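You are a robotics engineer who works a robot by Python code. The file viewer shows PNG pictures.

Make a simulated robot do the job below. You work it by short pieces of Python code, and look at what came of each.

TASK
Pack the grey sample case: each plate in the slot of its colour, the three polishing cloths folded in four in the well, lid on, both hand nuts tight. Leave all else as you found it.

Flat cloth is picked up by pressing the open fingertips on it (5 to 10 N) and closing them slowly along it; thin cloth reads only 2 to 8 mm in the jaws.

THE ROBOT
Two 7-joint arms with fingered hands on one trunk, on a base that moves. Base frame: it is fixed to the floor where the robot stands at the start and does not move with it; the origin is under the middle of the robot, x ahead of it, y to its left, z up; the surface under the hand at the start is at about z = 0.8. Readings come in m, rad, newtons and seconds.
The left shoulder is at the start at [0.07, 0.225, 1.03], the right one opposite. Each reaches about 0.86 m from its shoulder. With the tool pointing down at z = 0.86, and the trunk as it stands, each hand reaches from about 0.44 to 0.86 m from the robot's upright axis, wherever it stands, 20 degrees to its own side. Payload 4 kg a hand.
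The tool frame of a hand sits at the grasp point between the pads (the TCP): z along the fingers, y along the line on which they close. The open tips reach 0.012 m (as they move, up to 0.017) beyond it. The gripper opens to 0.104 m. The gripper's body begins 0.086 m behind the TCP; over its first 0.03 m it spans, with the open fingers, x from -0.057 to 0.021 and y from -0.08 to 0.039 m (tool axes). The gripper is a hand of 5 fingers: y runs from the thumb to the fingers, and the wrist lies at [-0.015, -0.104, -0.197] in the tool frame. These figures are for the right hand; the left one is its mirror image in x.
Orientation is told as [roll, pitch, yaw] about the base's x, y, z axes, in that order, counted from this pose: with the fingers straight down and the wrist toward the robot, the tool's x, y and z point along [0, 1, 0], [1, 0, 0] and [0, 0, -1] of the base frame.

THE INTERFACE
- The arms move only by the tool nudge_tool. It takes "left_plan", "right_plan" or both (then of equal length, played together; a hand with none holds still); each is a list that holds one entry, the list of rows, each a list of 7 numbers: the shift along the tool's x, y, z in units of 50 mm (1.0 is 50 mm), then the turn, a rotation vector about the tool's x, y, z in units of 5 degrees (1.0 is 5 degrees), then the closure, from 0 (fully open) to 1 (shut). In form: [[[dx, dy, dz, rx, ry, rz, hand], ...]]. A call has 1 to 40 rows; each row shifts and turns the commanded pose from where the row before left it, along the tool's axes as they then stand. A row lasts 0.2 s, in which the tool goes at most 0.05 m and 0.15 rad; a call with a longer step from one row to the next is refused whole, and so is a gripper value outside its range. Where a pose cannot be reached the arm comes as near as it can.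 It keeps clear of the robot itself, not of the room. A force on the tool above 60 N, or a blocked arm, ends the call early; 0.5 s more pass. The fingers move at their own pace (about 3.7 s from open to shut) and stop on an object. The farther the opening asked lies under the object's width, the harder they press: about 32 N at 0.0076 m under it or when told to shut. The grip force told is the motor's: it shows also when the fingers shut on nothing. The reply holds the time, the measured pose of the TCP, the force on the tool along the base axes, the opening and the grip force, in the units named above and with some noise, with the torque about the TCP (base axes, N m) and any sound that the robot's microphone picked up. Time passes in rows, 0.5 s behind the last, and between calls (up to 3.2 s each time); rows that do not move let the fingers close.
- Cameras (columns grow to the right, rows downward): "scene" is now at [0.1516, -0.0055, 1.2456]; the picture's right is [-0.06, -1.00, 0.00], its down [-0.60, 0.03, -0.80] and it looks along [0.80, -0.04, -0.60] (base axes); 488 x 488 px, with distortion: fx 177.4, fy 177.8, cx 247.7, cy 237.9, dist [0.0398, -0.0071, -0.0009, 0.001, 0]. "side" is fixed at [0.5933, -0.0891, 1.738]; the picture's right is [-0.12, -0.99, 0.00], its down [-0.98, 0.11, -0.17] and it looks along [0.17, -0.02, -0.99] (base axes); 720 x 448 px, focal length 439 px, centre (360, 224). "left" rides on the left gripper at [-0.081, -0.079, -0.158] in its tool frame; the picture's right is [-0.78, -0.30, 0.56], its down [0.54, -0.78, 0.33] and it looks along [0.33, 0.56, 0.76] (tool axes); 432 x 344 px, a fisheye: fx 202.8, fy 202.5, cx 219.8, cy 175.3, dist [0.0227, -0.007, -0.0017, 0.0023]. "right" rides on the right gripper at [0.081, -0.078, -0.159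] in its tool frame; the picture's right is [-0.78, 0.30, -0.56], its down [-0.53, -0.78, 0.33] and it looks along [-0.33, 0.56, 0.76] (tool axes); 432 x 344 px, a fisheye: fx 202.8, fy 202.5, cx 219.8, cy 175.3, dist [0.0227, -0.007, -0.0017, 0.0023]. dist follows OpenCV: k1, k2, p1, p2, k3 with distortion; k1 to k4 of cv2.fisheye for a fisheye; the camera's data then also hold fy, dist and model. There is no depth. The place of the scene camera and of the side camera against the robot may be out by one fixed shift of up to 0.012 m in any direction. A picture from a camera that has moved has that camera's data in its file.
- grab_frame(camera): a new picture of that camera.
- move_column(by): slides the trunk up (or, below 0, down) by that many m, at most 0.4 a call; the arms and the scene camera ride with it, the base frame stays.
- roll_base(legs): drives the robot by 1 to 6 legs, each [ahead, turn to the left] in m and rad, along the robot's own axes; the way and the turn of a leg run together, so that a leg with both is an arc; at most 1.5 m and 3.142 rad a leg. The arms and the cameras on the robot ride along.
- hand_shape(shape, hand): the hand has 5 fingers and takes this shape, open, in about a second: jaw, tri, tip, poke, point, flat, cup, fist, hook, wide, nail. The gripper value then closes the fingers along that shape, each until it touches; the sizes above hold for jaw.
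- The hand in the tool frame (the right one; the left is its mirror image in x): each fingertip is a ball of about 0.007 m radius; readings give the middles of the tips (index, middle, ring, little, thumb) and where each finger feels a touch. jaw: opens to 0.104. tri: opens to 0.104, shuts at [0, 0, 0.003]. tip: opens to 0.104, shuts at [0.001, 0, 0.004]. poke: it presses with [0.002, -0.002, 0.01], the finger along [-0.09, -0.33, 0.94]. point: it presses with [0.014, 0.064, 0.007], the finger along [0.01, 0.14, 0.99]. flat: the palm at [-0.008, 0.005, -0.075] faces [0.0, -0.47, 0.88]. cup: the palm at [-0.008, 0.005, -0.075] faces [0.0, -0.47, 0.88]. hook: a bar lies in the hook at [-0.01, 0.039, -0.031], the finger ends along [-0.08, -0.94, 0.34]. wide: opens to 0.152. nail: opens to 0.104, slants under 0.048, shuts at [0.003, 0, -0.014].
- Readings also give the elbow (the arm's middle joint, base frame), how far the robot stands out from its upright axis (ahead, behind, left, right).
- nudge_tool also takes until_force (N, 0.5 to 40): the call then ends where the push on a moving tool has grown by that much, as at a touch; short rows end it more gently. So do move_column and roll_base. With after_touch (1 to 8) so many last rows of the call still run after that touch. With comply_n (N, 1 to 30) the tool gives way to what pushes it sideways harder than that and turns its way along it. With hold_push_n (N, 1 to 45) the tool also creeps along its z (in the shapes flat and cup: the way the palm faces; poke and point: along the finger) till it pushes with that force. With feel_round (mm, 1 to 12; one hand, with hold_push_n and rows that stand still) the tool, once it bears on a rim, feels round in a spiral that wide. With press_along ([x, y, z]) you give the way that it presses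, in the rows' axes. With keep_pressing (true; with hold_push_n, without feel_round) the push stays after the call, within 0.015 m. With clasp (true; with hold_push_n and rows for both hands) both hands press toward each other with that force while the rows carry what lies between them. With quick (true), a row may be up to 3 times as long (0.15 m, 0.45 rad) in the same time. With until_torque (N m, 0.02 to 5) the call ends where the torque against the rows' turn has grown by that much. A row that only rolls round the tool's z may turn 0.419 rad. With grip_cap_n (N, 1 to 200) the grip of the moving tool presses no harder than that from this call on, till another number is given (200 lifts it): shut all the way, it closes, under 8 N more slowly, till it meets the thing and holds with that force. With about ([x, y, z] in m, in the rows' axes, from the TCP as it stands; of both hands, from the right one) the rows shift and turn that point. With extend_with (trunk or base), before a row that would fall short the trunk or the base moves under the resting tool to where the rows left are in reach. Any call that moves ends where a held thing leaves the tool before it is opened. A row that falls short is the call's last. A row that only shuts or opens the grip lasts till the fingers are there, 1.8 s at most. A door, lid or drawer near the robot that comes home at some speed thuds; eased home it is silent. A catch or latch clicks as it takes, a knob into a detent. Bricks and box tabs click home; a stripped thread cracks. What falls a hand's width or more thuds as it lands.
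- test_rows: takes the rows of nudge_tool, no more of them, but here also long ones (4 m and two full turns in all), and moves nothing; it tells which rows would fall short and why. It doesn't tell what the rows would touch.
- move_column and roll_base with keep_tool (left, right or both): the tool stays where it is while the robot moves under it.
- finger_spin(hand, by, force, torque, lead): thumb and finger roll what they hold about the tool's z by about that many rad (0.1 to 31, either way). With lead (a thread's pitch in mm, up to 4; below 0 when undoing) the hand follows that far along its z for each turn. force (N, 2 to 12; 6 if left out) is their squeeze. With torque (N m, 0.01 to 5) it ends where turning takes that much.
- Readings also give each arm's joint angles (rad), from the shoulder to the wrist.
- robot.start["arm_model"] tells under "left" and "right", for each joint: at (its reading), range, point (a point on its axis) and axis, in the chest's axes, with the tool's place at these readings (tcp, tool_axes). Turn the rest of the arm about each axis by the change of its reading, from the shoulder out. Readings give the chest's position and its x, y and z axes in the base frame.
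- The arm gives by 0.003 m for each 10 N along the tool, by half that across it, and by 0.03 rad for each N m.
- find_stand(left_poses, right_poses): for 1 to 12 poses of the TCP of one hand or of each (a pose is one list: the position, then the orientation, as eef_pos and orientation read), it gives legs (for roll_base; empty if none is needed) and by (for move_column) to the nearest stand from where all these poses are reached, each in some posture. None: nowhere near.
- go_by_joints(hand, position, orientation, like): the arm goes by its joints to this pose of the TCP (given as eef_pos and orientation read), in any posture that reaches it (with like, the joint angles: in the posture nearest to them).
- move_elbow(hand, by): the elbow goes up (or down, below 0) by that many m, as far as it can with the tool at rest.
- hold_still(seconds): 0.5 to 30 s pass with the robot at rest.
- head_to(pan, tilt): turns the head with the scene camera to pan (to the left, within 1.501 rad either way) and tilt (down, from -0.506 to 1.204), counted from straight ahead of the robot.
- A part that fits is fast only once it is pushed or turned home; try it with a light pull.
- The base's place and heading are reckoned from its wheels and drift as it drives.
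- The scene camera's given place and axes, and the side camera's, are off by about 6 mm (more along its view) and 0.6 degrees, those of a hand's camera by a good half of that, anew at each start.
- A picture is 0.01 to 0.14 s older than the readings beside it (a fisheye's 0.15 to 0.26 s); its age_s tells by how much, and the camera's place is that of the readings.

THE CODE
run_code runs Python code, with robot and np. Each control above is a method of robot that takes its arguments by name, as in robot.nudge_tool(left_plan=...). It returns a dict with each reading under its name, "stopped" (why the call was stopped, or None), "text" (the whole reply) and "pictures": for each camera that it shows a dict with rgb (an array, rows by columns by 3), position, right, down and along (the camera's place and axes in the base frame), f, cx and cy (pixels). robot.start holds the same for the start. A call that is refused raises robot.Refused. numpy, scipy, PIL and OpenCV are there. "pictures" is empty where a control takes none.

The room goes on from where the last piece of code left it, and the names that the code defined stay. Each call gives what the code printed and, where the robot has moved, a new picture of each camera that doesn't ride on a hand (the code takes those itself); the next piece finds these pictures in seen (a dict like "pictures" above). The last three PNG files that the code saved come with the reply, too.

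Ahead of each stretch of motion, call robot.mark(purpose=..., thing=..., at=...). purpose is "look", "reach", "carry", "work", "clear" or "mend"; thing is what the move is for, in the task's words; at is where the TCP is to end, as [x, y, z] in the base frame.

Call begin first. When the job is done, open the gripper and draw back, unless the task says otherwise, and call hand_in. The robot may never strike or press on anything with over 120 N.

Request:
begin()

```text
The code runs in /workdir/runs/start0.
clock: 0.0
left_eef_pos: [0.5611, 0.2575, 1.0212]
left_orientation: [-0.002, 0.0, 0.004]
left_wrist_force: [0.0, 0.0, 0.0]
left_moment: [0.0, 0.0, 0.0]
left_opening: 0.1036
left_grasp_force: 0.0
left_shape: jaw
left_fingertips: [[-0.0056, 0.0583, 0.0034], [0.0108, 0.0592, 0.0044], [0.0282, 0.0606, -0.0003], [0.0426, 0.0573, -0.0192], [-0.0004, -0.0581, 0.002]]
left_joint angles: [1.611, 0.895, -1.014, 1.787, 1.225, -1.703, 0.766]
left_elbow: [0.289, 0.472, 1.049]
right_eef_pos: [0.5252, -0.1899, 0.957]
right_orientation: [0.0, 0.002, 0.0]
right_wrist_force: [0.0, 0.0, 0.0]
right_moment: [0.0, 0.0, 0.0]
right_opening: 0.1036
right_grasp_force: 0.0
right_shape: jaw
right_fingertips: [[0.0069, 0.0577, 0.0035], [-0.0108, 0.0596, 0.0042], [-0.0281, 0.0585, 0.0004], [-0.0429, 0.0572, -0.0191], [0.0001, -0.059, 0.0027]]
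right_joint angles: [1.524, 0.853, -1.094, 2.028, 1.147, -1.689, 1.04]
right_elbow: [0.3, -0.462, 1.028]
trunk travel left (down, up): [-0.525, 0.415]
robot x, y, heading: [-0.0001, 0.0024, -0.004]
stands out: [0.64, 0.27, 0.55, 0.54]
chest position: [0.0002, 0.0001, 1.0299]
chest axes: [[1.0, 0.0, -0.0002], [0.0, 1.0, 0.0], [0.0002, 0.0, 1.0]]
head pan, tilt: [-0.056, 0.639]
at 0 s; pictures: scene, side
```

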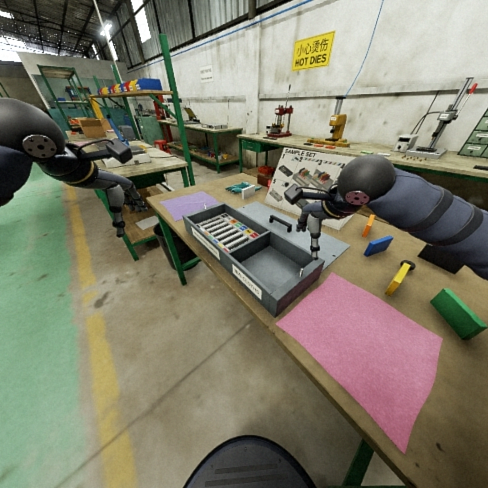

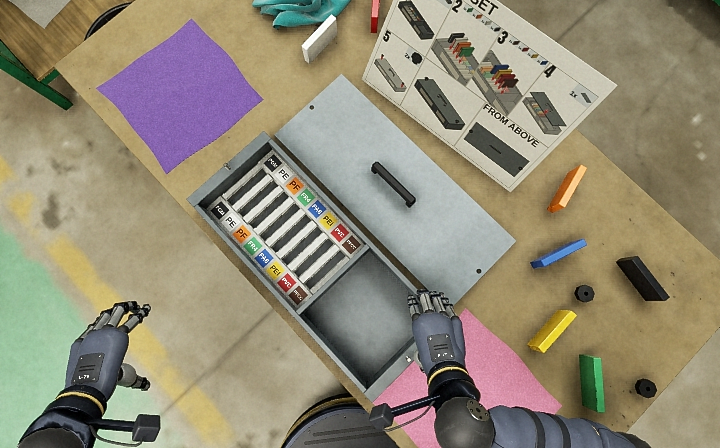

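```python
import numpy as np, cv2
from PIL import Image
print(robot.start.keys())
for k,v in robot.start['pictures'].items():
    print(k, {a:(b if a!='rgb' else b.shape) for a,b in v.items()})
print(robot.start['arm_model'])
def save(img,name,s=2,crop=None):
    if crop: img=img[crop[1]:crop[3],crop[0]:crop[2]]
    Image.fromarray(cv2.resize(np.ascontiguousarray(img),None,fx=s,fy=s,interpolation=cv2.INTER_CUBIC)).save(name)
P=robot.start['pictures']
save(P['side']['rgb'],'side.png',2.2)
save(P['scene']['rgb'],'scene.png',3)
import os;print(os.getcwd())
```

```text
dict_keys(['stopped', 'text', 'clock', 'left_eef_pos', 'left_orientation', 'left_wrist_force', 'left_moment', 'left_opening', 'left_grasp_force', 'left_shape', 'left_fingertips', 'left_joint angles', 'left_elbow', 'right_eef_pos', 'right_orientation', 'right_wrist_force', 'right_moment', 'right_opening', 'right_grasp_force', 'right_shape', 'right_fingertips', 'right_joint angles', 'right_elbow', 'trunk travel left (down, up)', 'robot x, y, heading', 'stands out', 'chest position', 'chest axes', 'head pan, tilt', 'pictures', 'arm_model'])
scene {'position': array([ 0.1516, -0.0055,  1.2456]), 'right': array([-0.0551, -0.9985,  0.    ]), 'down': array([-0.5955,  0.0328, -0.8026]), 'along': array([ 0.8014, -0.0442, -0.5965]), 'f': 177.4, 'cx': 247.7, 'cy': 237.9, 'fy': 177.8, 'dist': array([ 0.0398, -0.0071, -0.0009,  0.001 ,  0.    ]), 'model': 'radial', 'age_s': 0.055, 'rgb': (488, 488, 3)}
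right {'position': array([ 0.4467, -0.1088,  1.1155]), 'right': array([ 0.2961, -0.777 ,  0.5556]), 'down': array([-0.7777, -0.5338, -0.332 ]), 'along': array([ 0.5545, -0.3338, -0.7623]), 'f': 202.8, 'cx': 219.8, 'cy': 175.3, 'fy': 202.5, 'dist': array([ 0.0227, -0.007 , -0.0017,  0.0023]), 'model': 'fisheye', 'age_s': 0.167, 'rgb': (344, 432, 3)}
left {'position': array([0.4827, 0.1765, 1.1801]), 'right': array([-0.2938, -0.777 , -0.5568]), 'down': array([-0.778 ,  0.5327, -0.333 ]), 'along': array([ 0.5553,  0.3353, -0.7611]), 'f': 202.8, 'cx': 219.8, 'cy': 175.3, 'fy': 202.5, 'dist': array([ 0.0227, -0.007 , -0.0017,  0.0023]), 'model': 'fisheye', 'age_s': 0.244, 'rgb': (344, 432, 3)}
side {'position': array([ 0.5933, -0.0891,  1.738 ]), 'right': array([-0.115 , -0.9934,  0.    ]), 'down': array([-0.9789,  0.1134, -0.1701]), 'along': array([ 0.169 , -0.0196, -0.9854]), 'f': 438.9, 'cx': 360.0, 'cy': 224.0, 'age_s': 0.034, 'rgb': (448, 720, 3)}
{'left': {'at': [1.61111, 0.89588, -1.01421, 1.78739, 1.22505, -1.70327, 0.7669], 'range': [[-1.15192, 2.96706], [-0.40143, 2.56563], [-2.56563, 2.56563], [0.03491, 2.51327], [-2.86234, 2.86234], [-2.00713, 2.00713], [-3.00197, 3.00197]], 'point': [[0.0698, 0.155, 0.0001], [0.0698, 0.225, 0.0001], [0.1316, 0.3023, 0.0026], [0.2886, 0.472, 0.0195], [0.3524, 0.417, 0.0756], [0.4561, 0.2724, 0.1887], [0.4892, 0.2724, 0.1448]], 'axis': [[0.0, -1.0, 0.0], [-0.0405, 0.0, 0.9992], [-0.6243, -0.7808, -0.0254], [0.4466, -0.33, -0.8317], [-0.4919, 0.6859, -0.5363], [-0.5519, -0.722, -0.4172], [-0.6025, -0.0006, 0.7981]], 'slides': [False, False, False, False, False, False, False], 'tcp': [0.5607, 0.2574, -0.0085], 'tool_axes': [[-0.0026, 1.0, -0.0012], [1.0, 0.0026, 0.0009], [0.0009, -0.0012, -1.0]]}, 'right': {'at': [1.52385, 0.85382, -1.09415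, 2.0272, 1.14651, -1.68983, 1.04074], 'range': [[-1.15192, 2.96706], [-0.40143, 2.56563], [-2.56563, 2.56563], [0.03491, 2.51327], [-2.86234, 2.86234], [-2.00713, 2.00713], [-3.00197, 3.00197]], 'point': [[0.0698, -0.155, 0.0001], [0.0698, -0.225, 0.0001], [0.1348, -0.2997, -0.003], [0.3002, -0.4621, -0.0015], [0.3509, -0.3855, 0.0411], [0.4206, -0.205, 0.1247], [0.4536, -0.205, 0.0808]], 'axis': [[0.0, -1.0, 0.0], [-0.0467, 0.0, -0.9989], [0.6564, -0.7538, -0.0307], [-0.304, -0.3015, 0.9037], [0.3305, 0.8563, 0.3969], [0.6892, -0.5063, 0.5184], [0.601, -0.0002, -0.7992]], 'slides': [False, False, False, False, False, False, False], 'tcp': [0.5248, -0.19, -0.0726], 'tool_axes': [[0.0007, 1.0, 0.0003], [1.0, -0.0007, -0.001], [-0.001, 0.0003, -1.0]]}}
/workdir/runs/start0
at 0 s; pictures: side.png, scene.png
```

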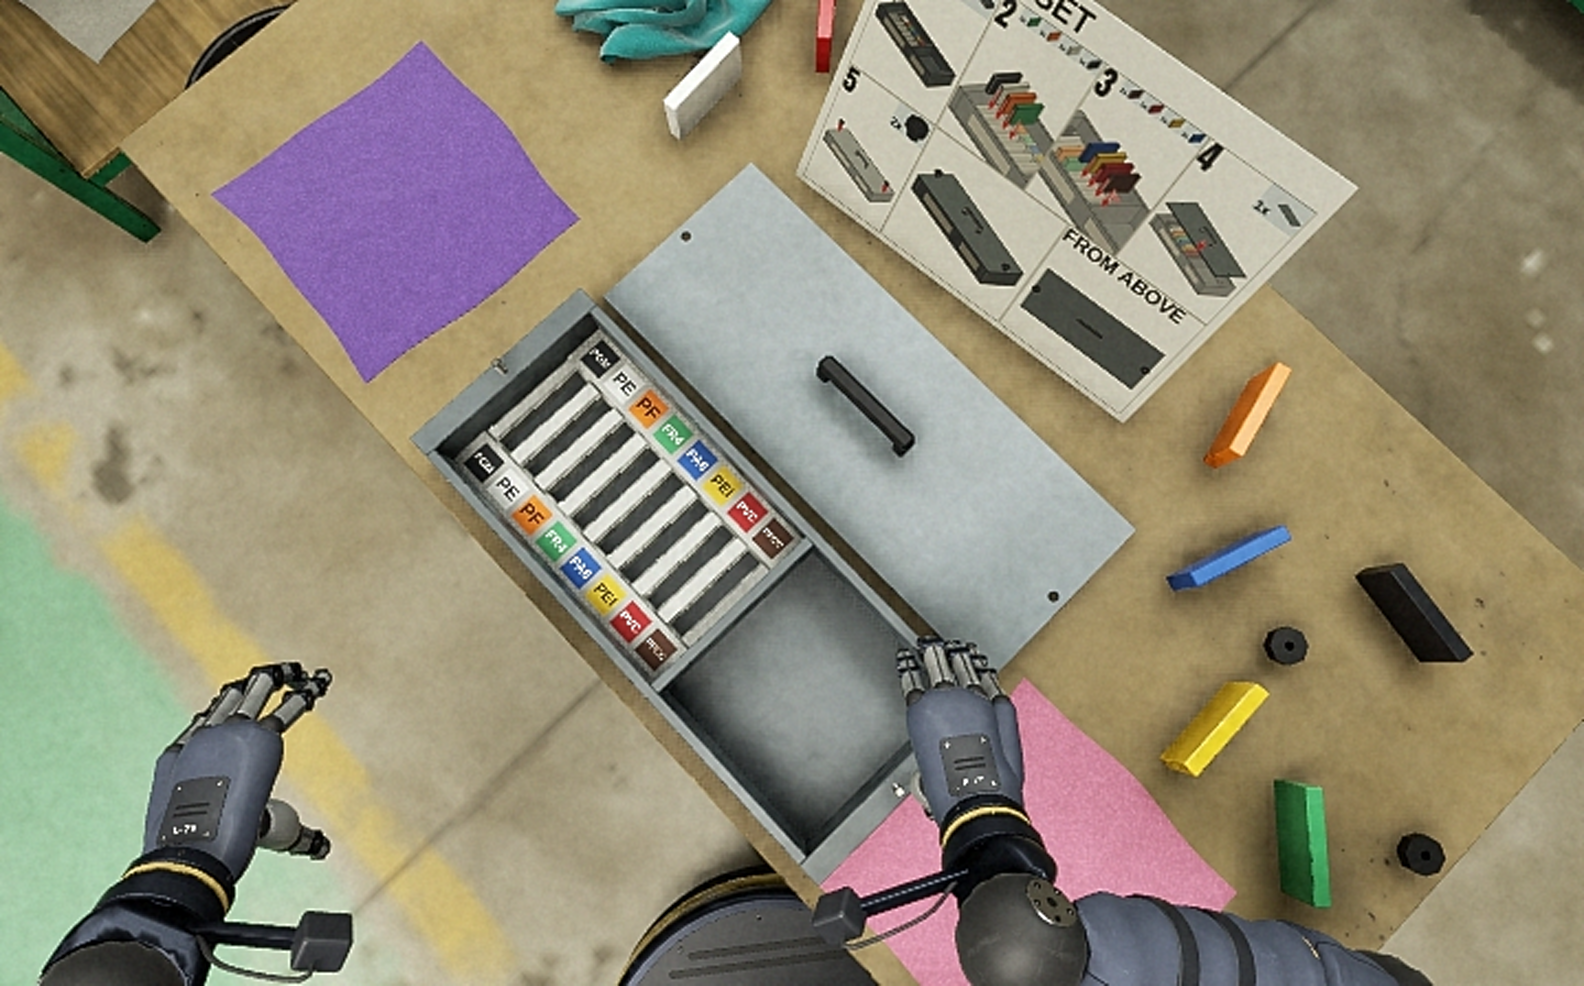

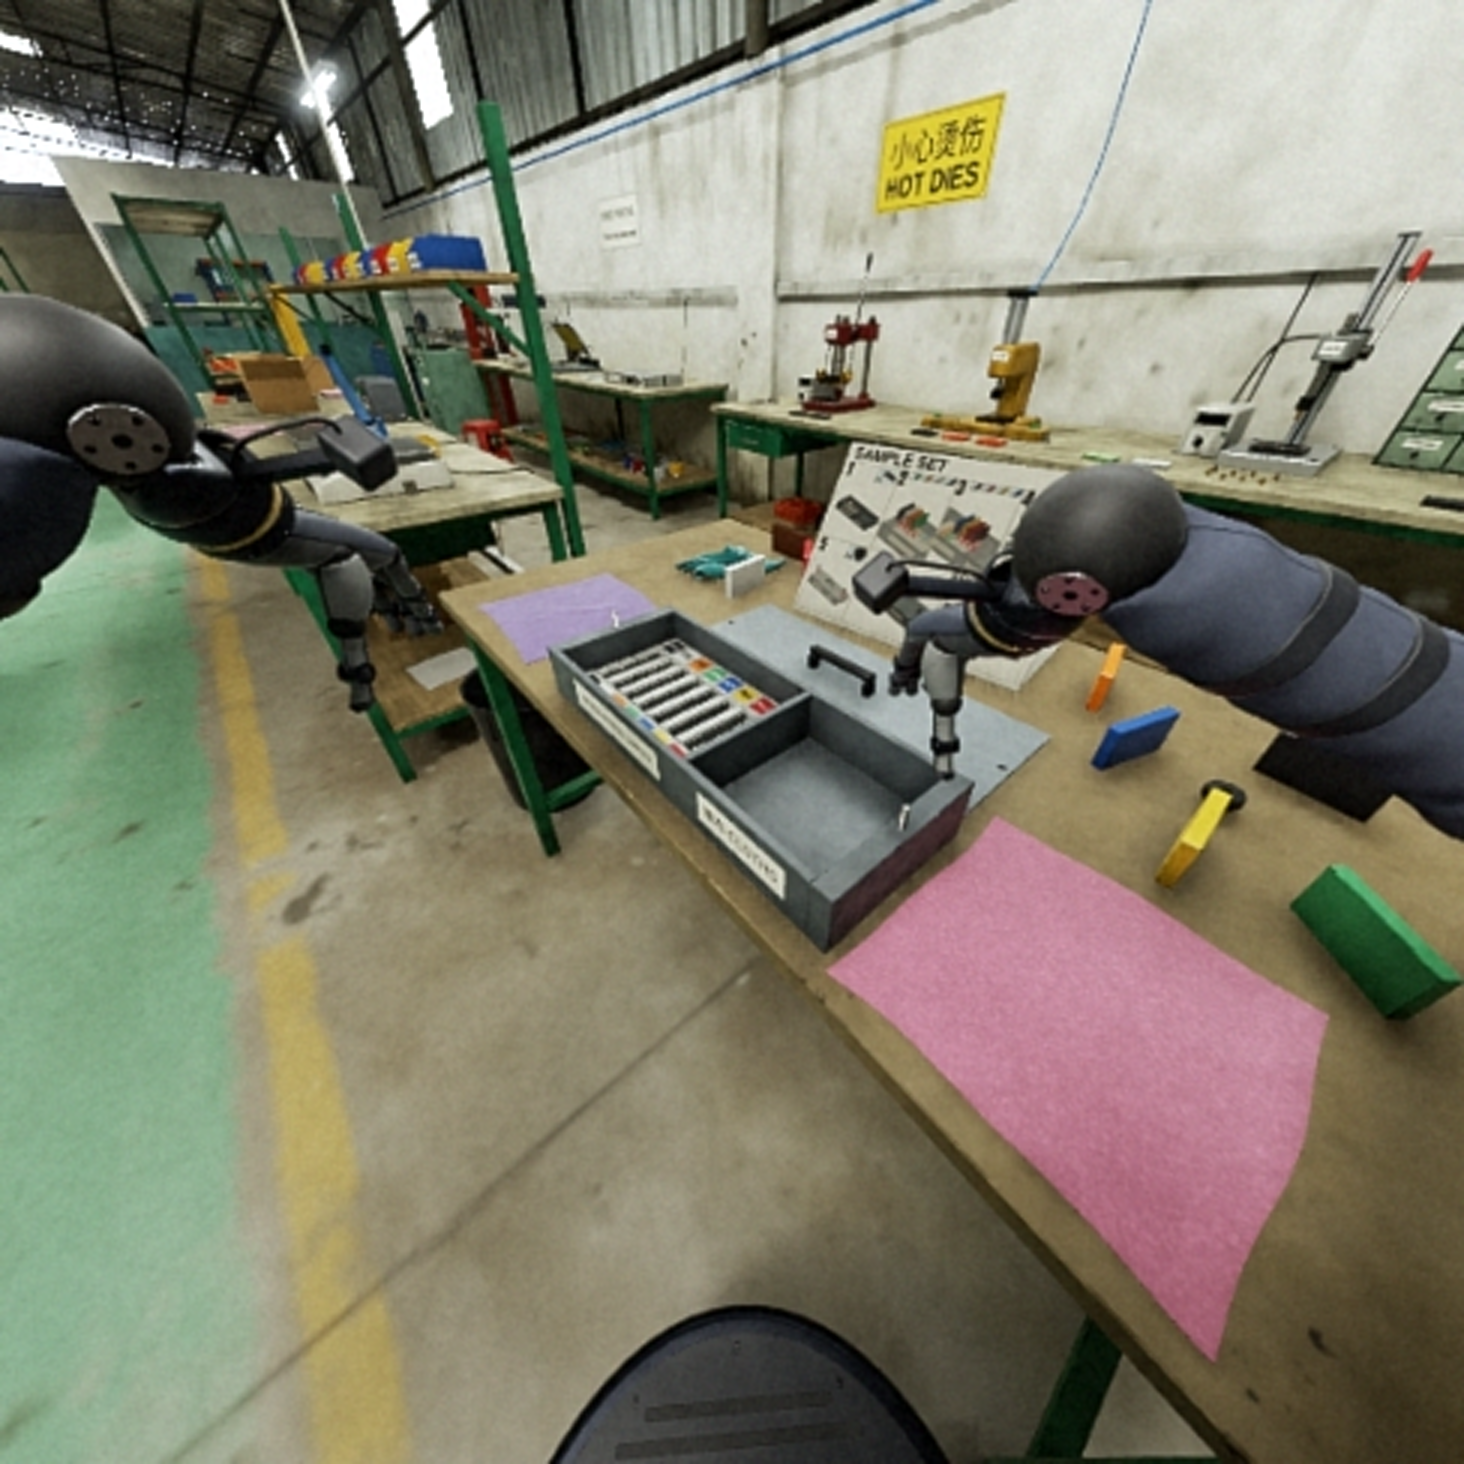

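```python
save(P['right']['rgb'],'r.png',3)
save(P['left']['rgb'],'l.png',3)
save(P['side']['rgb'],'card.png',5,(340,0,640,200))
```

```text
at 0 s; pictures: r.png, l.png, card.png
```

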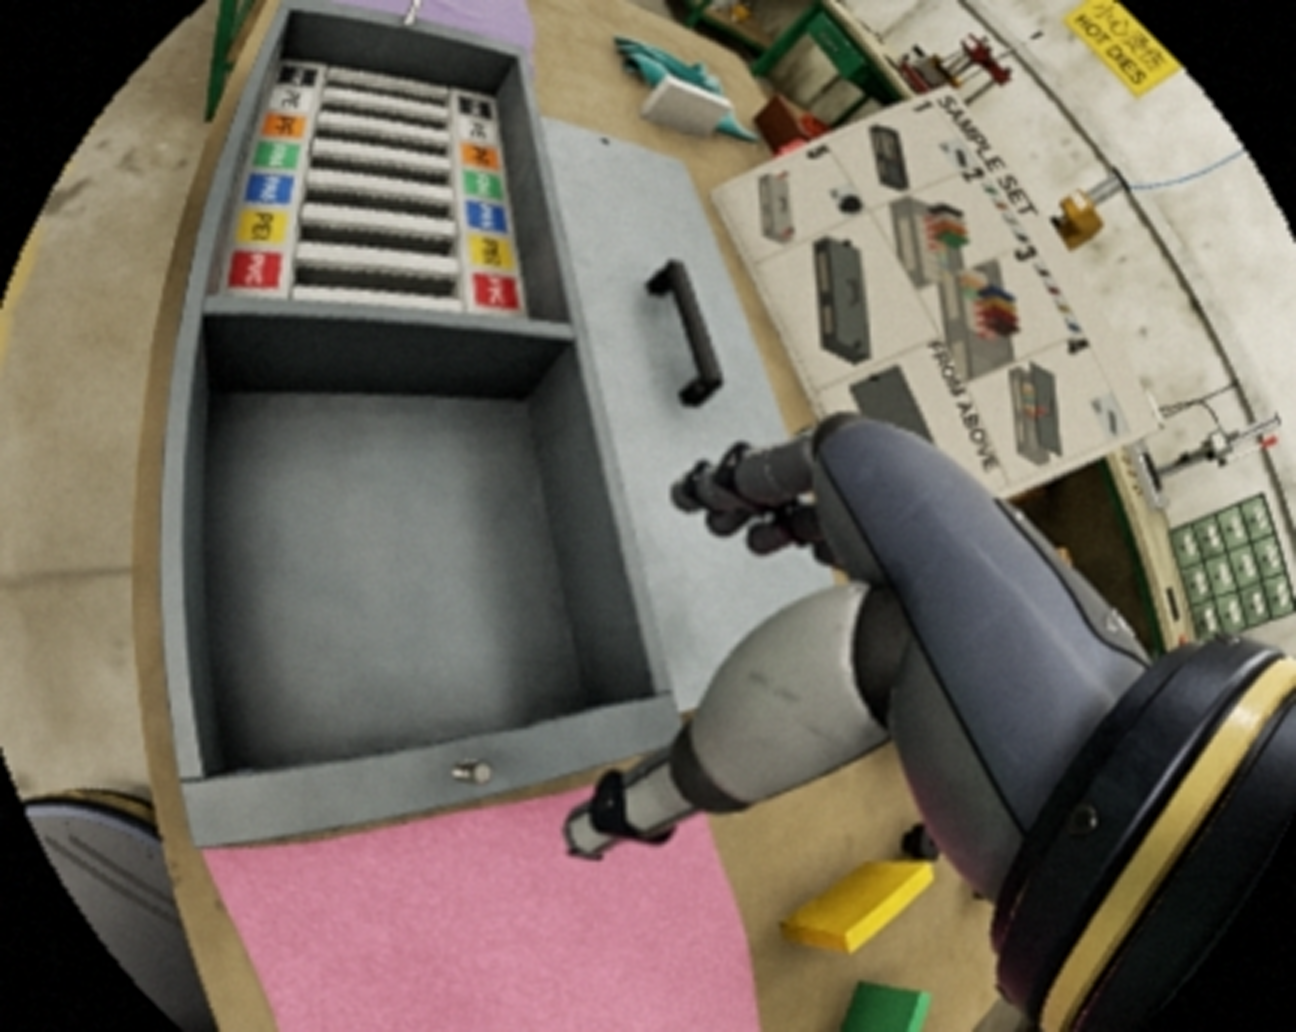

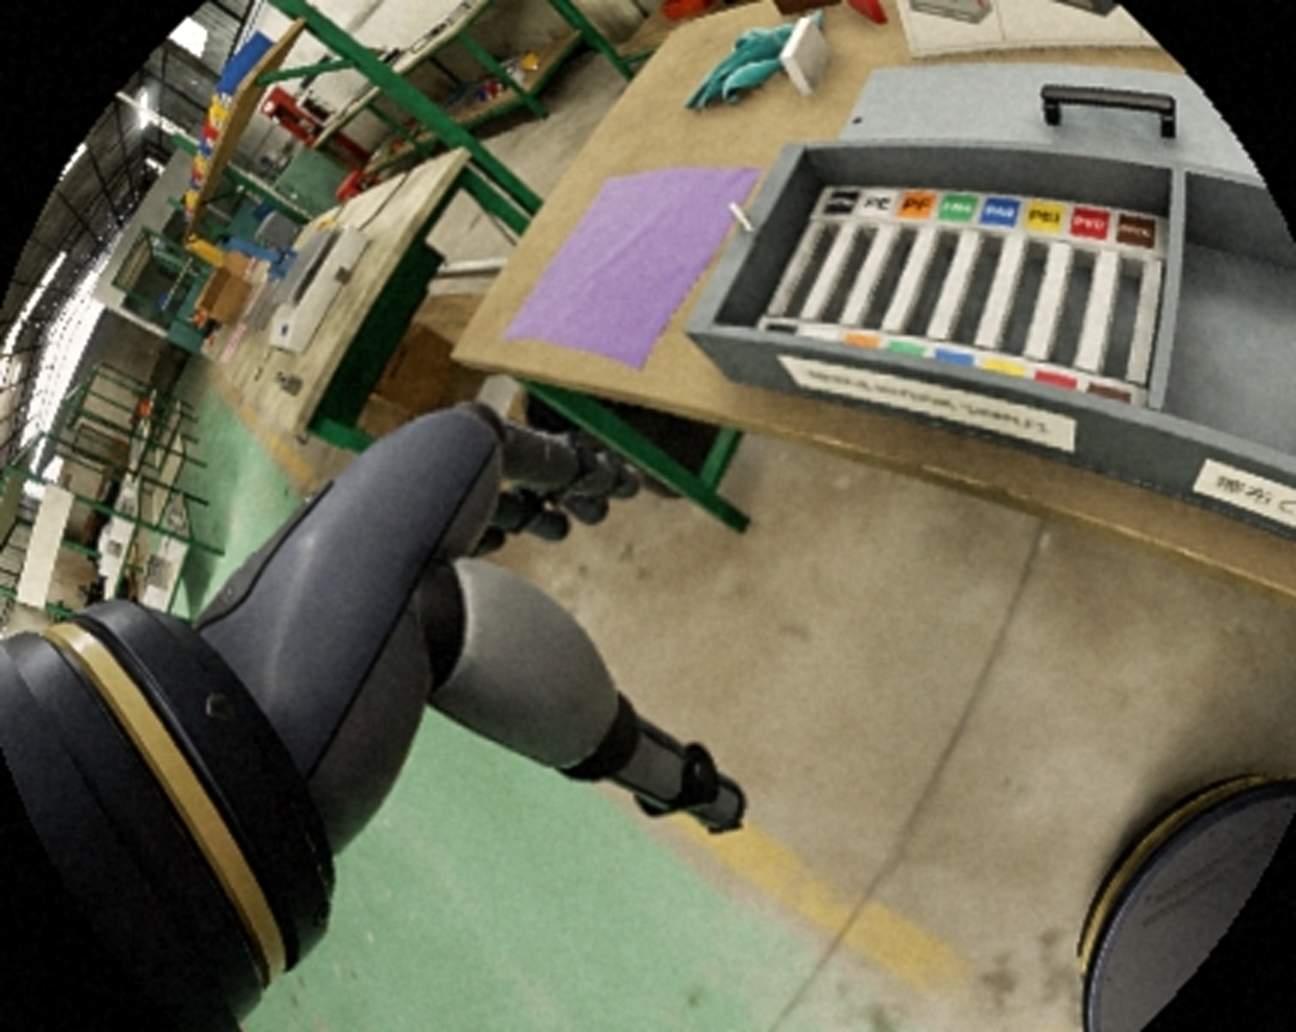

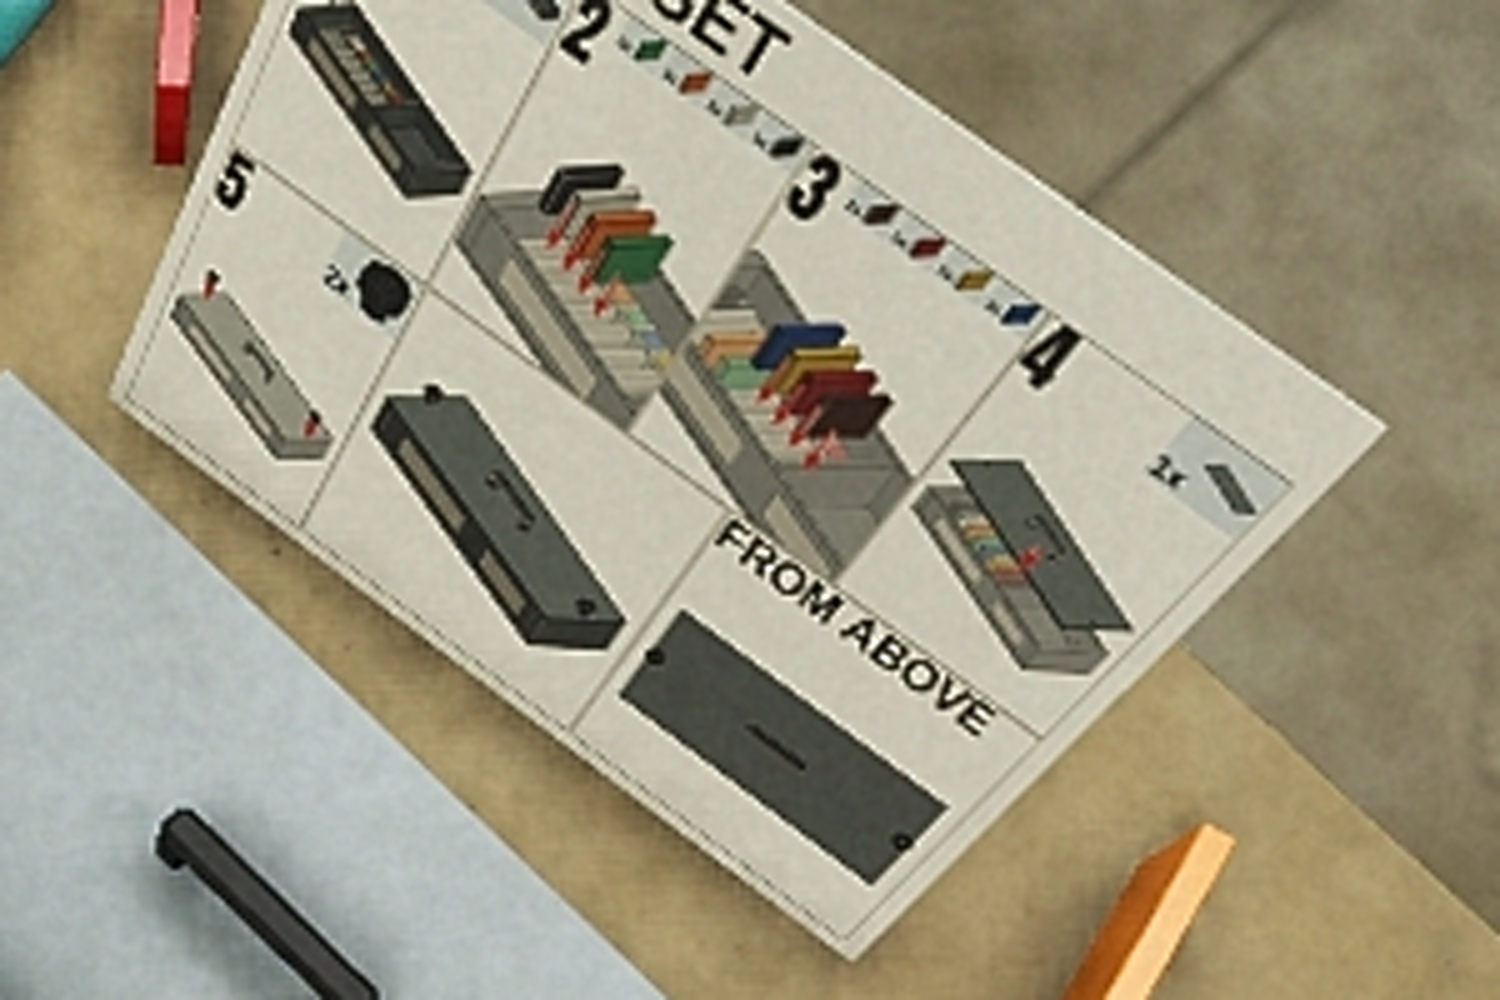

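```python
from scipy.spatial.transform import Rotation as Rot
def camR(c): return np.stack([c['right'],c['down'],c['along']],1)
def proj(c,X):
    X=np.atleast_2d(np.asarray(X,float)); p=(X-c['position'])@camR(c)
    x=p[:,0]/p[:,2]; y=p[:,1]/p[:,2]; m=c.get('model'); fy=c.get('fy',c['f'])
    if m=='fisheye':
        r=np.hypot(p[:,0],p[:,1]); th=np.arctan2(r,p[:,2]); k=c['dist']
        td=th*(1+k[0]*th**2+k[1]*th**4+k[2]*th**6+k[3]*th**8)
        x=p[:,0]/np.maximum(r,1e-9)*td; y=p[:,1]/np.maximum(r,1e-9)*td
    elif m=='radial':
        k1,k2,p1,p2,k3=c['dist']; r2=x*x+y*y; d=1+k1*r2+k2*r2**2+k3*r2**3
        x,y=x*d+2*p1*x*y+p2*(r2+2*x*x), y*d+p1*(r2+2*y*y)+2*p2*x*y
    return np.stack([c['f']*x+c['cx'],fy*y+c['cy']],1)
def ray(c,uv):
    uv=np.atleast_2d(np.asarray(uv,float)); fy=c.get('fy',c['f']); m=c.get('model')
    x=(uv[:,0]-c['cx'])/c['f']; y=(uv[:,1]-c['cy'])/fy
    if m=='fisheye':
        td=np.hypot(x,y); th=td.copy(); k=c['dist']
        for _ in range(20): th=td/(1+k[0]*th**2+k[1]*th**4+k[2]*th**6+k[3]*th**8)
        s=np.sin(th)/np.maximum(td,1e-9); d=np.stack([x*s,y*s,np.cos(th)],1)
    else:
        if m=='radial':
            k1,k2,p1,p2,k3=c['dist']; x0,y0=x.copy(),y.copy()
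            for _ in range(30):
                r2=x*x+y*y; dd=1+k1*r2+k2*r2**2+k3*r2**3
                x,y=(x0-2*p1*x*y-p2*(r2+2*x*x))/dd,(y0-p1*(r2+2*y*y)-2*p2*x*y)/dd
        d=np.stack([x,y,np.ones_like(x)],1); d/=np.linalg.norm(d,axis=1)[:,None]
    return d@camR(c).T
def onz(c,uv,z):
    d=ray(c,uv); t=(z-c['position'][2])/d[:,2]; return c['position']+d*t[:,None]
def tri(obs):
    A=np.zeros((3,3));b=np.zeros(3);L=[]
    for c,uv in obs:
        d=ray(c,uv)[0];M=np.eye(3)-np.outer(d,d);A+=M;b+=M@c['position'];L.append((M,c['position']))
    X=np.linalg.solve(A,b); return X,[round(float(np.linalg.norm(M@(X-p))),4) for M,p in L]
np.set_printoptions(precision=4,suppress=True,linewidth=150)
def crop(img,box,s):
    return cv2.resize(np.ascontiguousarray(img[box[1]:box[3],box[0]:box[2]]),None,fx=s,fy=s,interpolation=cv2.INTER_CUBIC)
a=crop(P['side']['rgb'],(240,0,400,80),8); Image.fromarray(a).save('a.png')
b=np.hstack([crop(P['scene']['rgb'],(210,155,290,215),9),crop(P['left']['rgb'],(220,0,300,60),9)])
c=np.hstack([crop(P['right']['rgb'],(195,0,275,60),9),crop(P['left']['rgb'],(160,40,280,130),6)])
Image.fromarray(np.vstack([b,c])).save('b.png')
S=P['side'];C=P['scene']
for n,u,v in [('pinkTop',(1025/2.2,680/2.2),(1000/3,817/3)),('pinkR',(1237/2.2,893/2.2),(1329/3,1017/3)),('purpL',(213/2.2,193/2.2),(480/3,605/3)),('purpT',(421/2.2,41/2.2),(611/3,573/3)),('tabcorner',(120/2.2,146/2.2),(440/3,593/3)),('lidR',(1136/2.2,529/2.2),(1050/3,736/3)),('caseFR',(812/2.2,885/2.2),(833/3,904/3))]:
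    print(n,tri([(S,u),(C,v)]))
```

```text
pinkTop (array([ 0.5474, -0.3107,  0.7968]), [0.0024, 0.0024])
pinkR (array([ 0.334 , -0.4742,  0.7951]), [0.0008, 0.0008])
purpL (array([1.1429, 0.4558, 0.7921]), [0.0033, 0.0033])
purpT (array([1.2924, 0.2275, 0.7936]), [0.0053, 0.0053])
tabcorner (array([1.2103, 0.5565, 0.7884]), [0.0023, 0.0023])
lidR (array([ 0.6798, -0.4385,  0.7992]), [0.0001, 0.0001])
caseFR (array([ 0.4016, -0.0878,  0.8676]), [0.0037, 0.0037])
at 0 s; pictures: a.png, b.png
```

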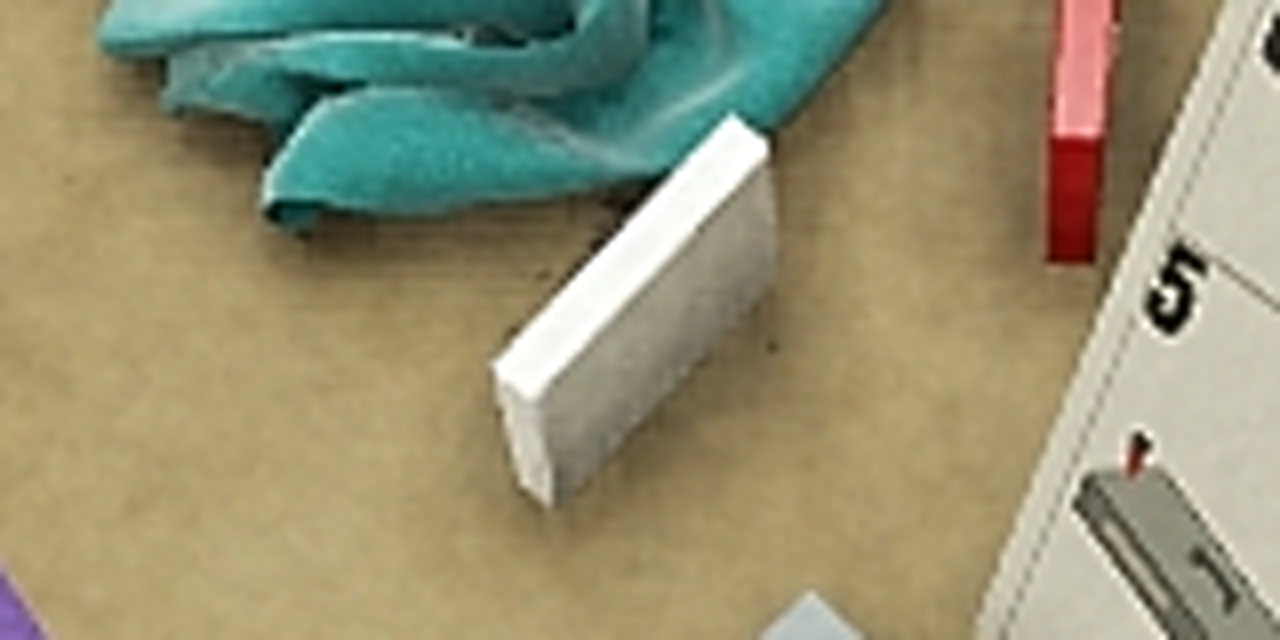

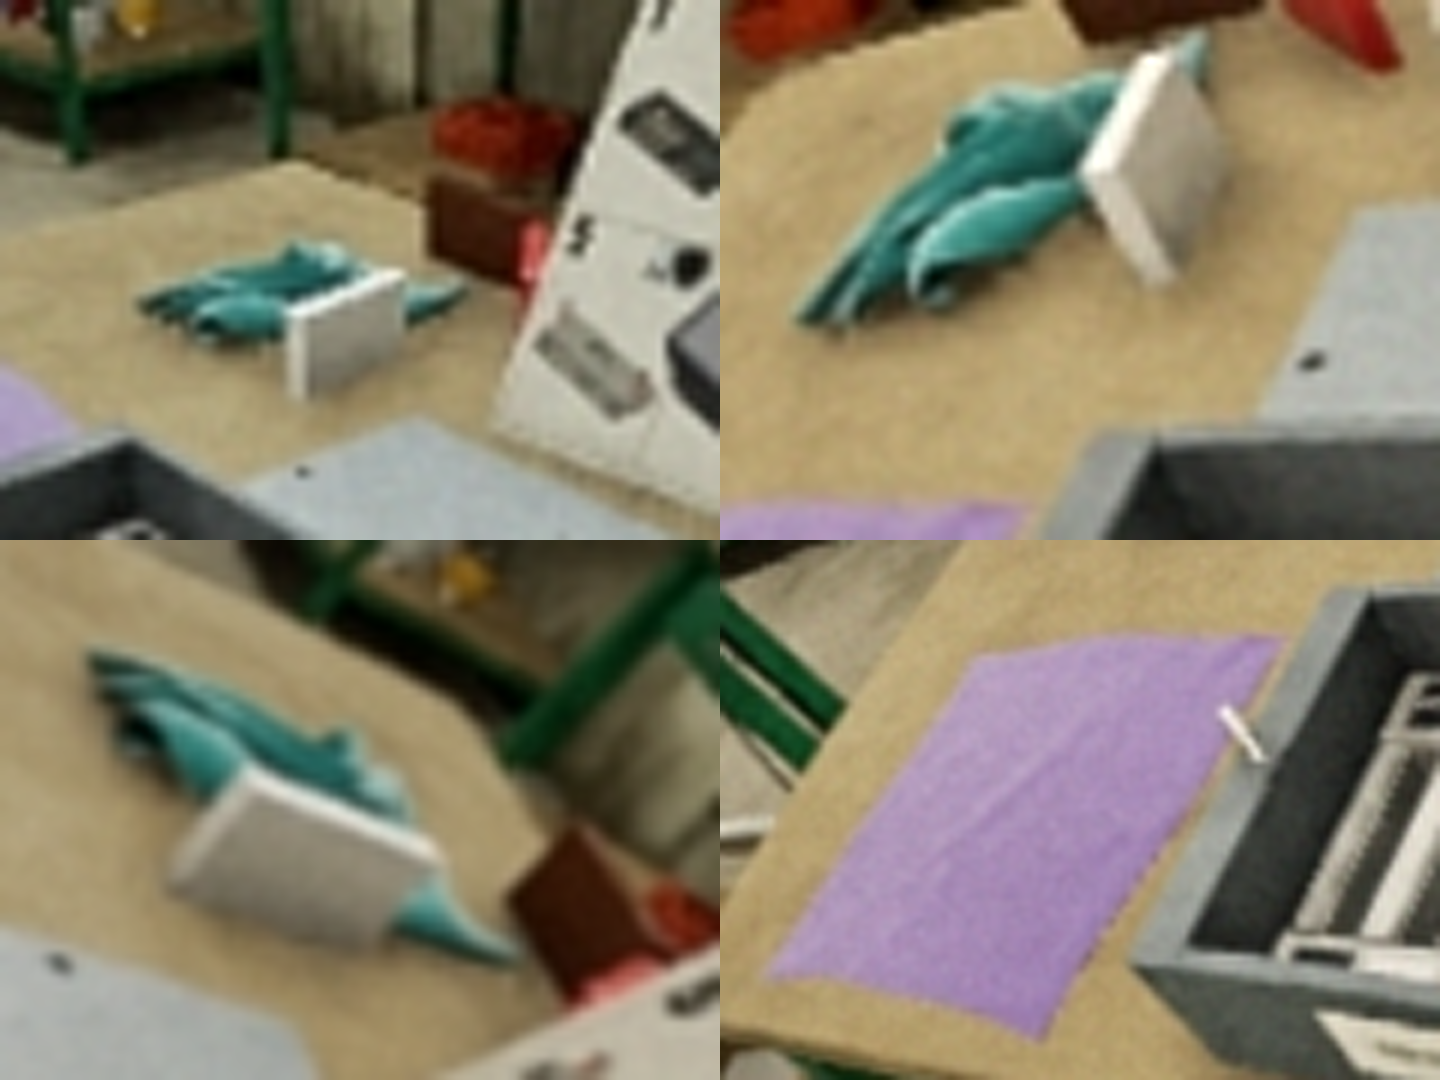

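```python
ZT=0.797
for n,u in [('tabFL',(120,146)),('tabF2',(912,985)),('tabB1',(1275,290)),('tabB2',(1583,570)),('tabR1',(1583,722)),('tabR2',(1385,950)),('tabL',(298,2))]:
    print(n,onz(S,np.array(u)/2.2,ZT)[0])
for n,u in [('cFL',(410,440)),('cBL',(582,289)),('cFR',(812,885))]:
    print(n,onz(S,np.array(u)/2.2,0.868)[0])
for n,u in [('lidBL',(751,163)),('lidBR',(1136,529)),('lidFL',(606,300)),('h1',(686,236)),('h2',(1053,596))]:
    print(n,onz(S,np.array(u)/2.2,0.80)[0])
for n,u in [('tabFL',(440,593)),('tabBL',(727,518)),('tabF',(1235,1462)),('tabF',(800,975))]:
    print(n,onz(C,np.array(u)/3,ZT)[0])
```

```text
tabFL [1.2048 0.5533 0.797 ]
tabF2 [ 0.2911 -0.1639  0.797 ]
tabB1 [ 0.9075 -0.6245  0.797 ]
tabB2 [ 0.59   -0.8656  0.797 ]
tabR1 [ 0.4488 -0.8289  0.797 ]
tabR2 [ 0.271  -0.5976  0.797 ]
tabL [1.3526 0.3621 0.797 ]
cFL [0.8322 0.2382 0.868 ]
cBL [0.9604 0.069  0.868 ]
cFR [ 0.4027 -0.0842  0.868 ]
lidBL [ 1.1074 -0.1054  0.8   ]
lidBR [ 0.6797 -0.4383  0.8   ]
lidFL [0.9745 0.0579 0.8   ]
h1 [ 1.0343 -0.0299  0.8   ]
h2 [ 0.6244 -0.3471  0.8   ]
tabFL [1.1888 0.5428 0.797 ]
tabBL [ 1.658  -0.0439  0.797 ]
tabF [ 0.1408 -0.2406  0.797 ]
tabF [ 0.3818 -0.0664  0.797 ]
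at 0 s; pictures: none, as the robot has not moved
```

```python
TH=np.radians(-52.0)
RT=Rot.from_euler('z',TH).as_matrix()   # table->base
def T2B(p): return np.asarray(p,float)@RT.T
def B2T(p): return np.asarray(p,float)@RT
def topview(c,xr,yr,z,res=0.001,grid=0.05,draw=True):
    xs=np.arange(xr[1],xr[0],-res); ys=np.arange(yr[1],yr[0],-res)
    Y,X=np.meshgrid(ys,xs); pts=T2B(np.stack([X.ravel(),Y.ravel(),np.full(X.size,z)],1))
    uv=proj(c,pts).astype(np.float32).reshape(X.shape+(2,))
    behind=((pts-c['position'])@c['along']<0.01).reshape(X.shape); uv[behind]=-10
    im=cv2.remap(np.ascontiguousarray(c['rgb']),uv[...,0],uv[...,1],cv2.INTER_CUBIC)
    if draw:
        ov=im.copy()
        for x in np.arange(np.ceil(xr[0]/grid)*grid,xr[1],grid):
            r=int(round((xr[1]-x)/res)); cv2.line(ov,(0,r),(im.shape[1],r),(255,255,255),1)
        for y in np.arange(np.ceil(yr[0]/grid)*grid,yr[1],grid):
            q=int(round((yr[1]-y)/res)); cv2.line(ov,(q,0),(q,im.shape[0]),(255,255,255),1)
        im=cv2.addWeighted(ov,0.35,im,0.65,0)
        for x in np.arange(np.ceil(xr[0]/grid)*grid,xr[1],grid):
            r=int(round((xr[1]-x)/res)); cv2.putText(im,'%.2f'%x,(2,r-2),0,0.42,(255,255,0),1,cv2.LINE_AA)
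        for y in np.arange(np.ceil(yr[0]/grid)*grid,yr[1],grid):
            q=int(round((yr[1]-y)/res)); cv2.putText(im,'%.2f'%y,(q+2,12),0,0.42,(255,255,0),1,cv2.LINE_AA)
    return im
def sv(im,n): Image.fromarray(np.ascontiguousarray(im)).save(n)
sv(topview(S,(0.2,1.15),(-0.35,1.4),ZT,0.0011,0.1),'a.png')
sv(topview(C,(0.2,1.15),(-0.35,1.4),ZT,0.0011,0.1),'b.png')
```

```text
at 0 s; pictures: a.png, b.png
```

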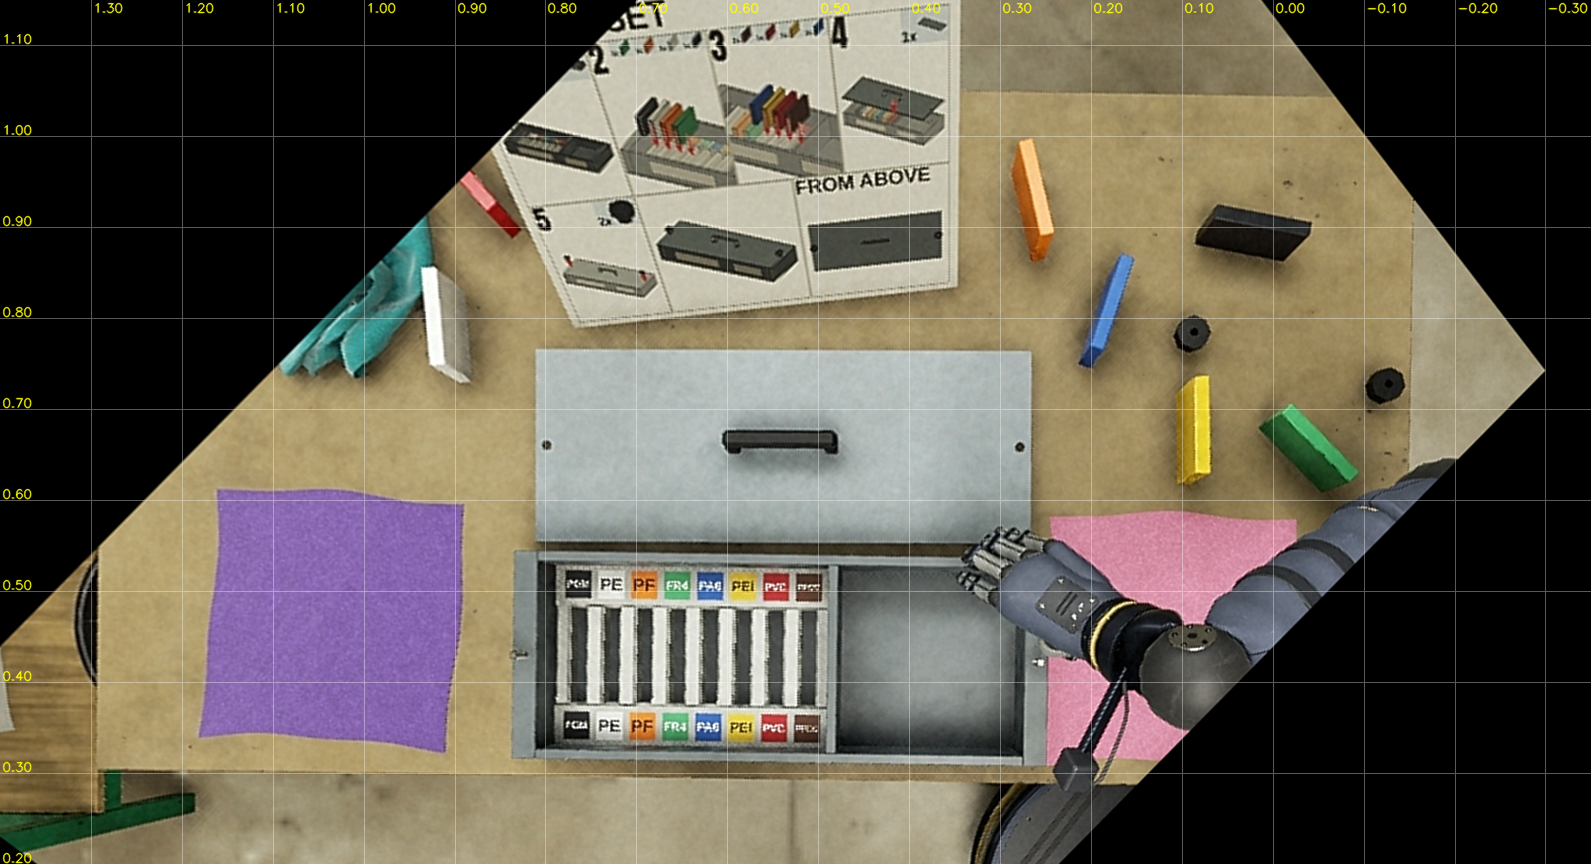

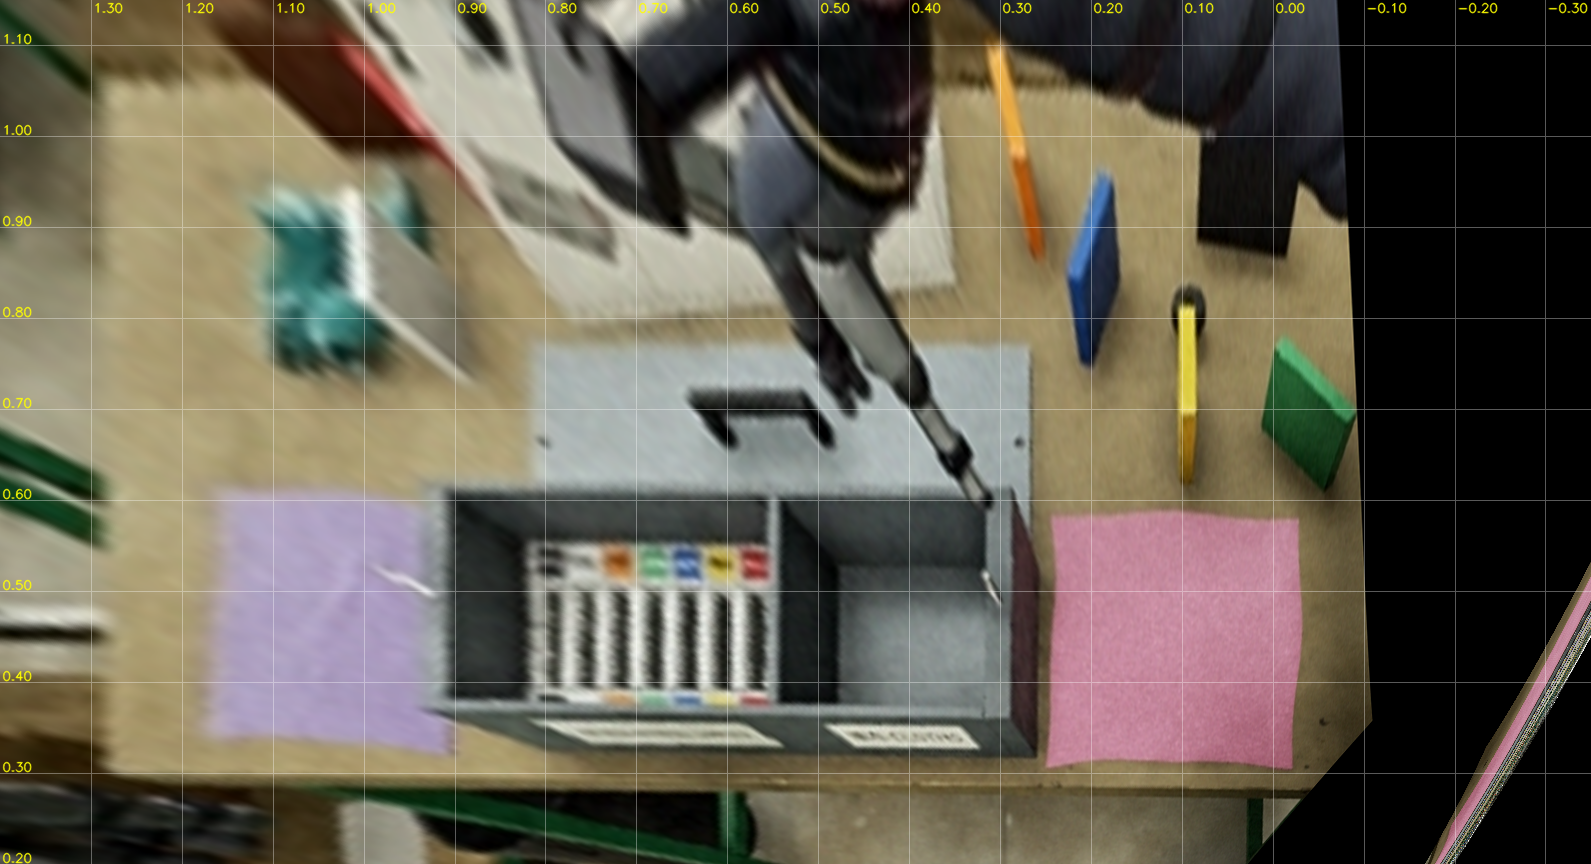

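```python
import time
r=robot.grab_frame(camera='side'); print(r.keys()); print(r['text'][:600])
def grab(cam,n=1):
    acc=None
    for i in range(n):
        r=robot.grab_frame(camera=cam); c=dict(r['pictures'][cam])
        acc=c['rgb'].astype(np.float32) if acc is None else acc+c['rgb']
    c['rgb']=np.clip(acc/n+0.5,0,255).astype(np.uint8); return c
t=time.time()
S0=grab('side',4); C0=grab('scene',4); R0=grab('right',4); L0=grab('left',4)
print(time.time()-t)
sv(crop(S0['rgb'],(180,120,380,330),7),'a.png')
sv(crop(S0['rgb'],(510,150,690,420),5),'b.png')
for n,u in [('legFL',(552,853)),('bin',(545,810))]: print(n,B2T(onz(C,np.array(u)/3,0)[0]))
print('legFR',[B2T(onz(C,np.array((1075,1400))/3,z)[0]) for z in (0.2,0.3,0.4,0.5)])
print('basefront',[onz(C,np.array((750,1305))/3,z)[0] for z in (0.2,0.3,0.4)])
```

```text
dict_keys(['stopped', 'text', 'taken', 'pictures'])
taken
6.5586628913879395
legFL [0.3414 1.2344 0.    ]
bin [0.3984 1.4065 0.    ]
legFR [array([ 0.423 , -0.1071,  0.2   ]), array([ 0.3919, -0.0858,  0.3   ]), array([ 0.3608, -0.0644,  0.4   ]), array([ 0.3297, -0.0431,  0.5   ])]
basefront [array([ 0.2679, -0.0202,  0.2   ]), array([ 0.2567, -0.0188,  0.3   ]), array([ 0.2456, -0.0173,  0.4   ])]
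at 0 s; pictures: a.png, b.png
```

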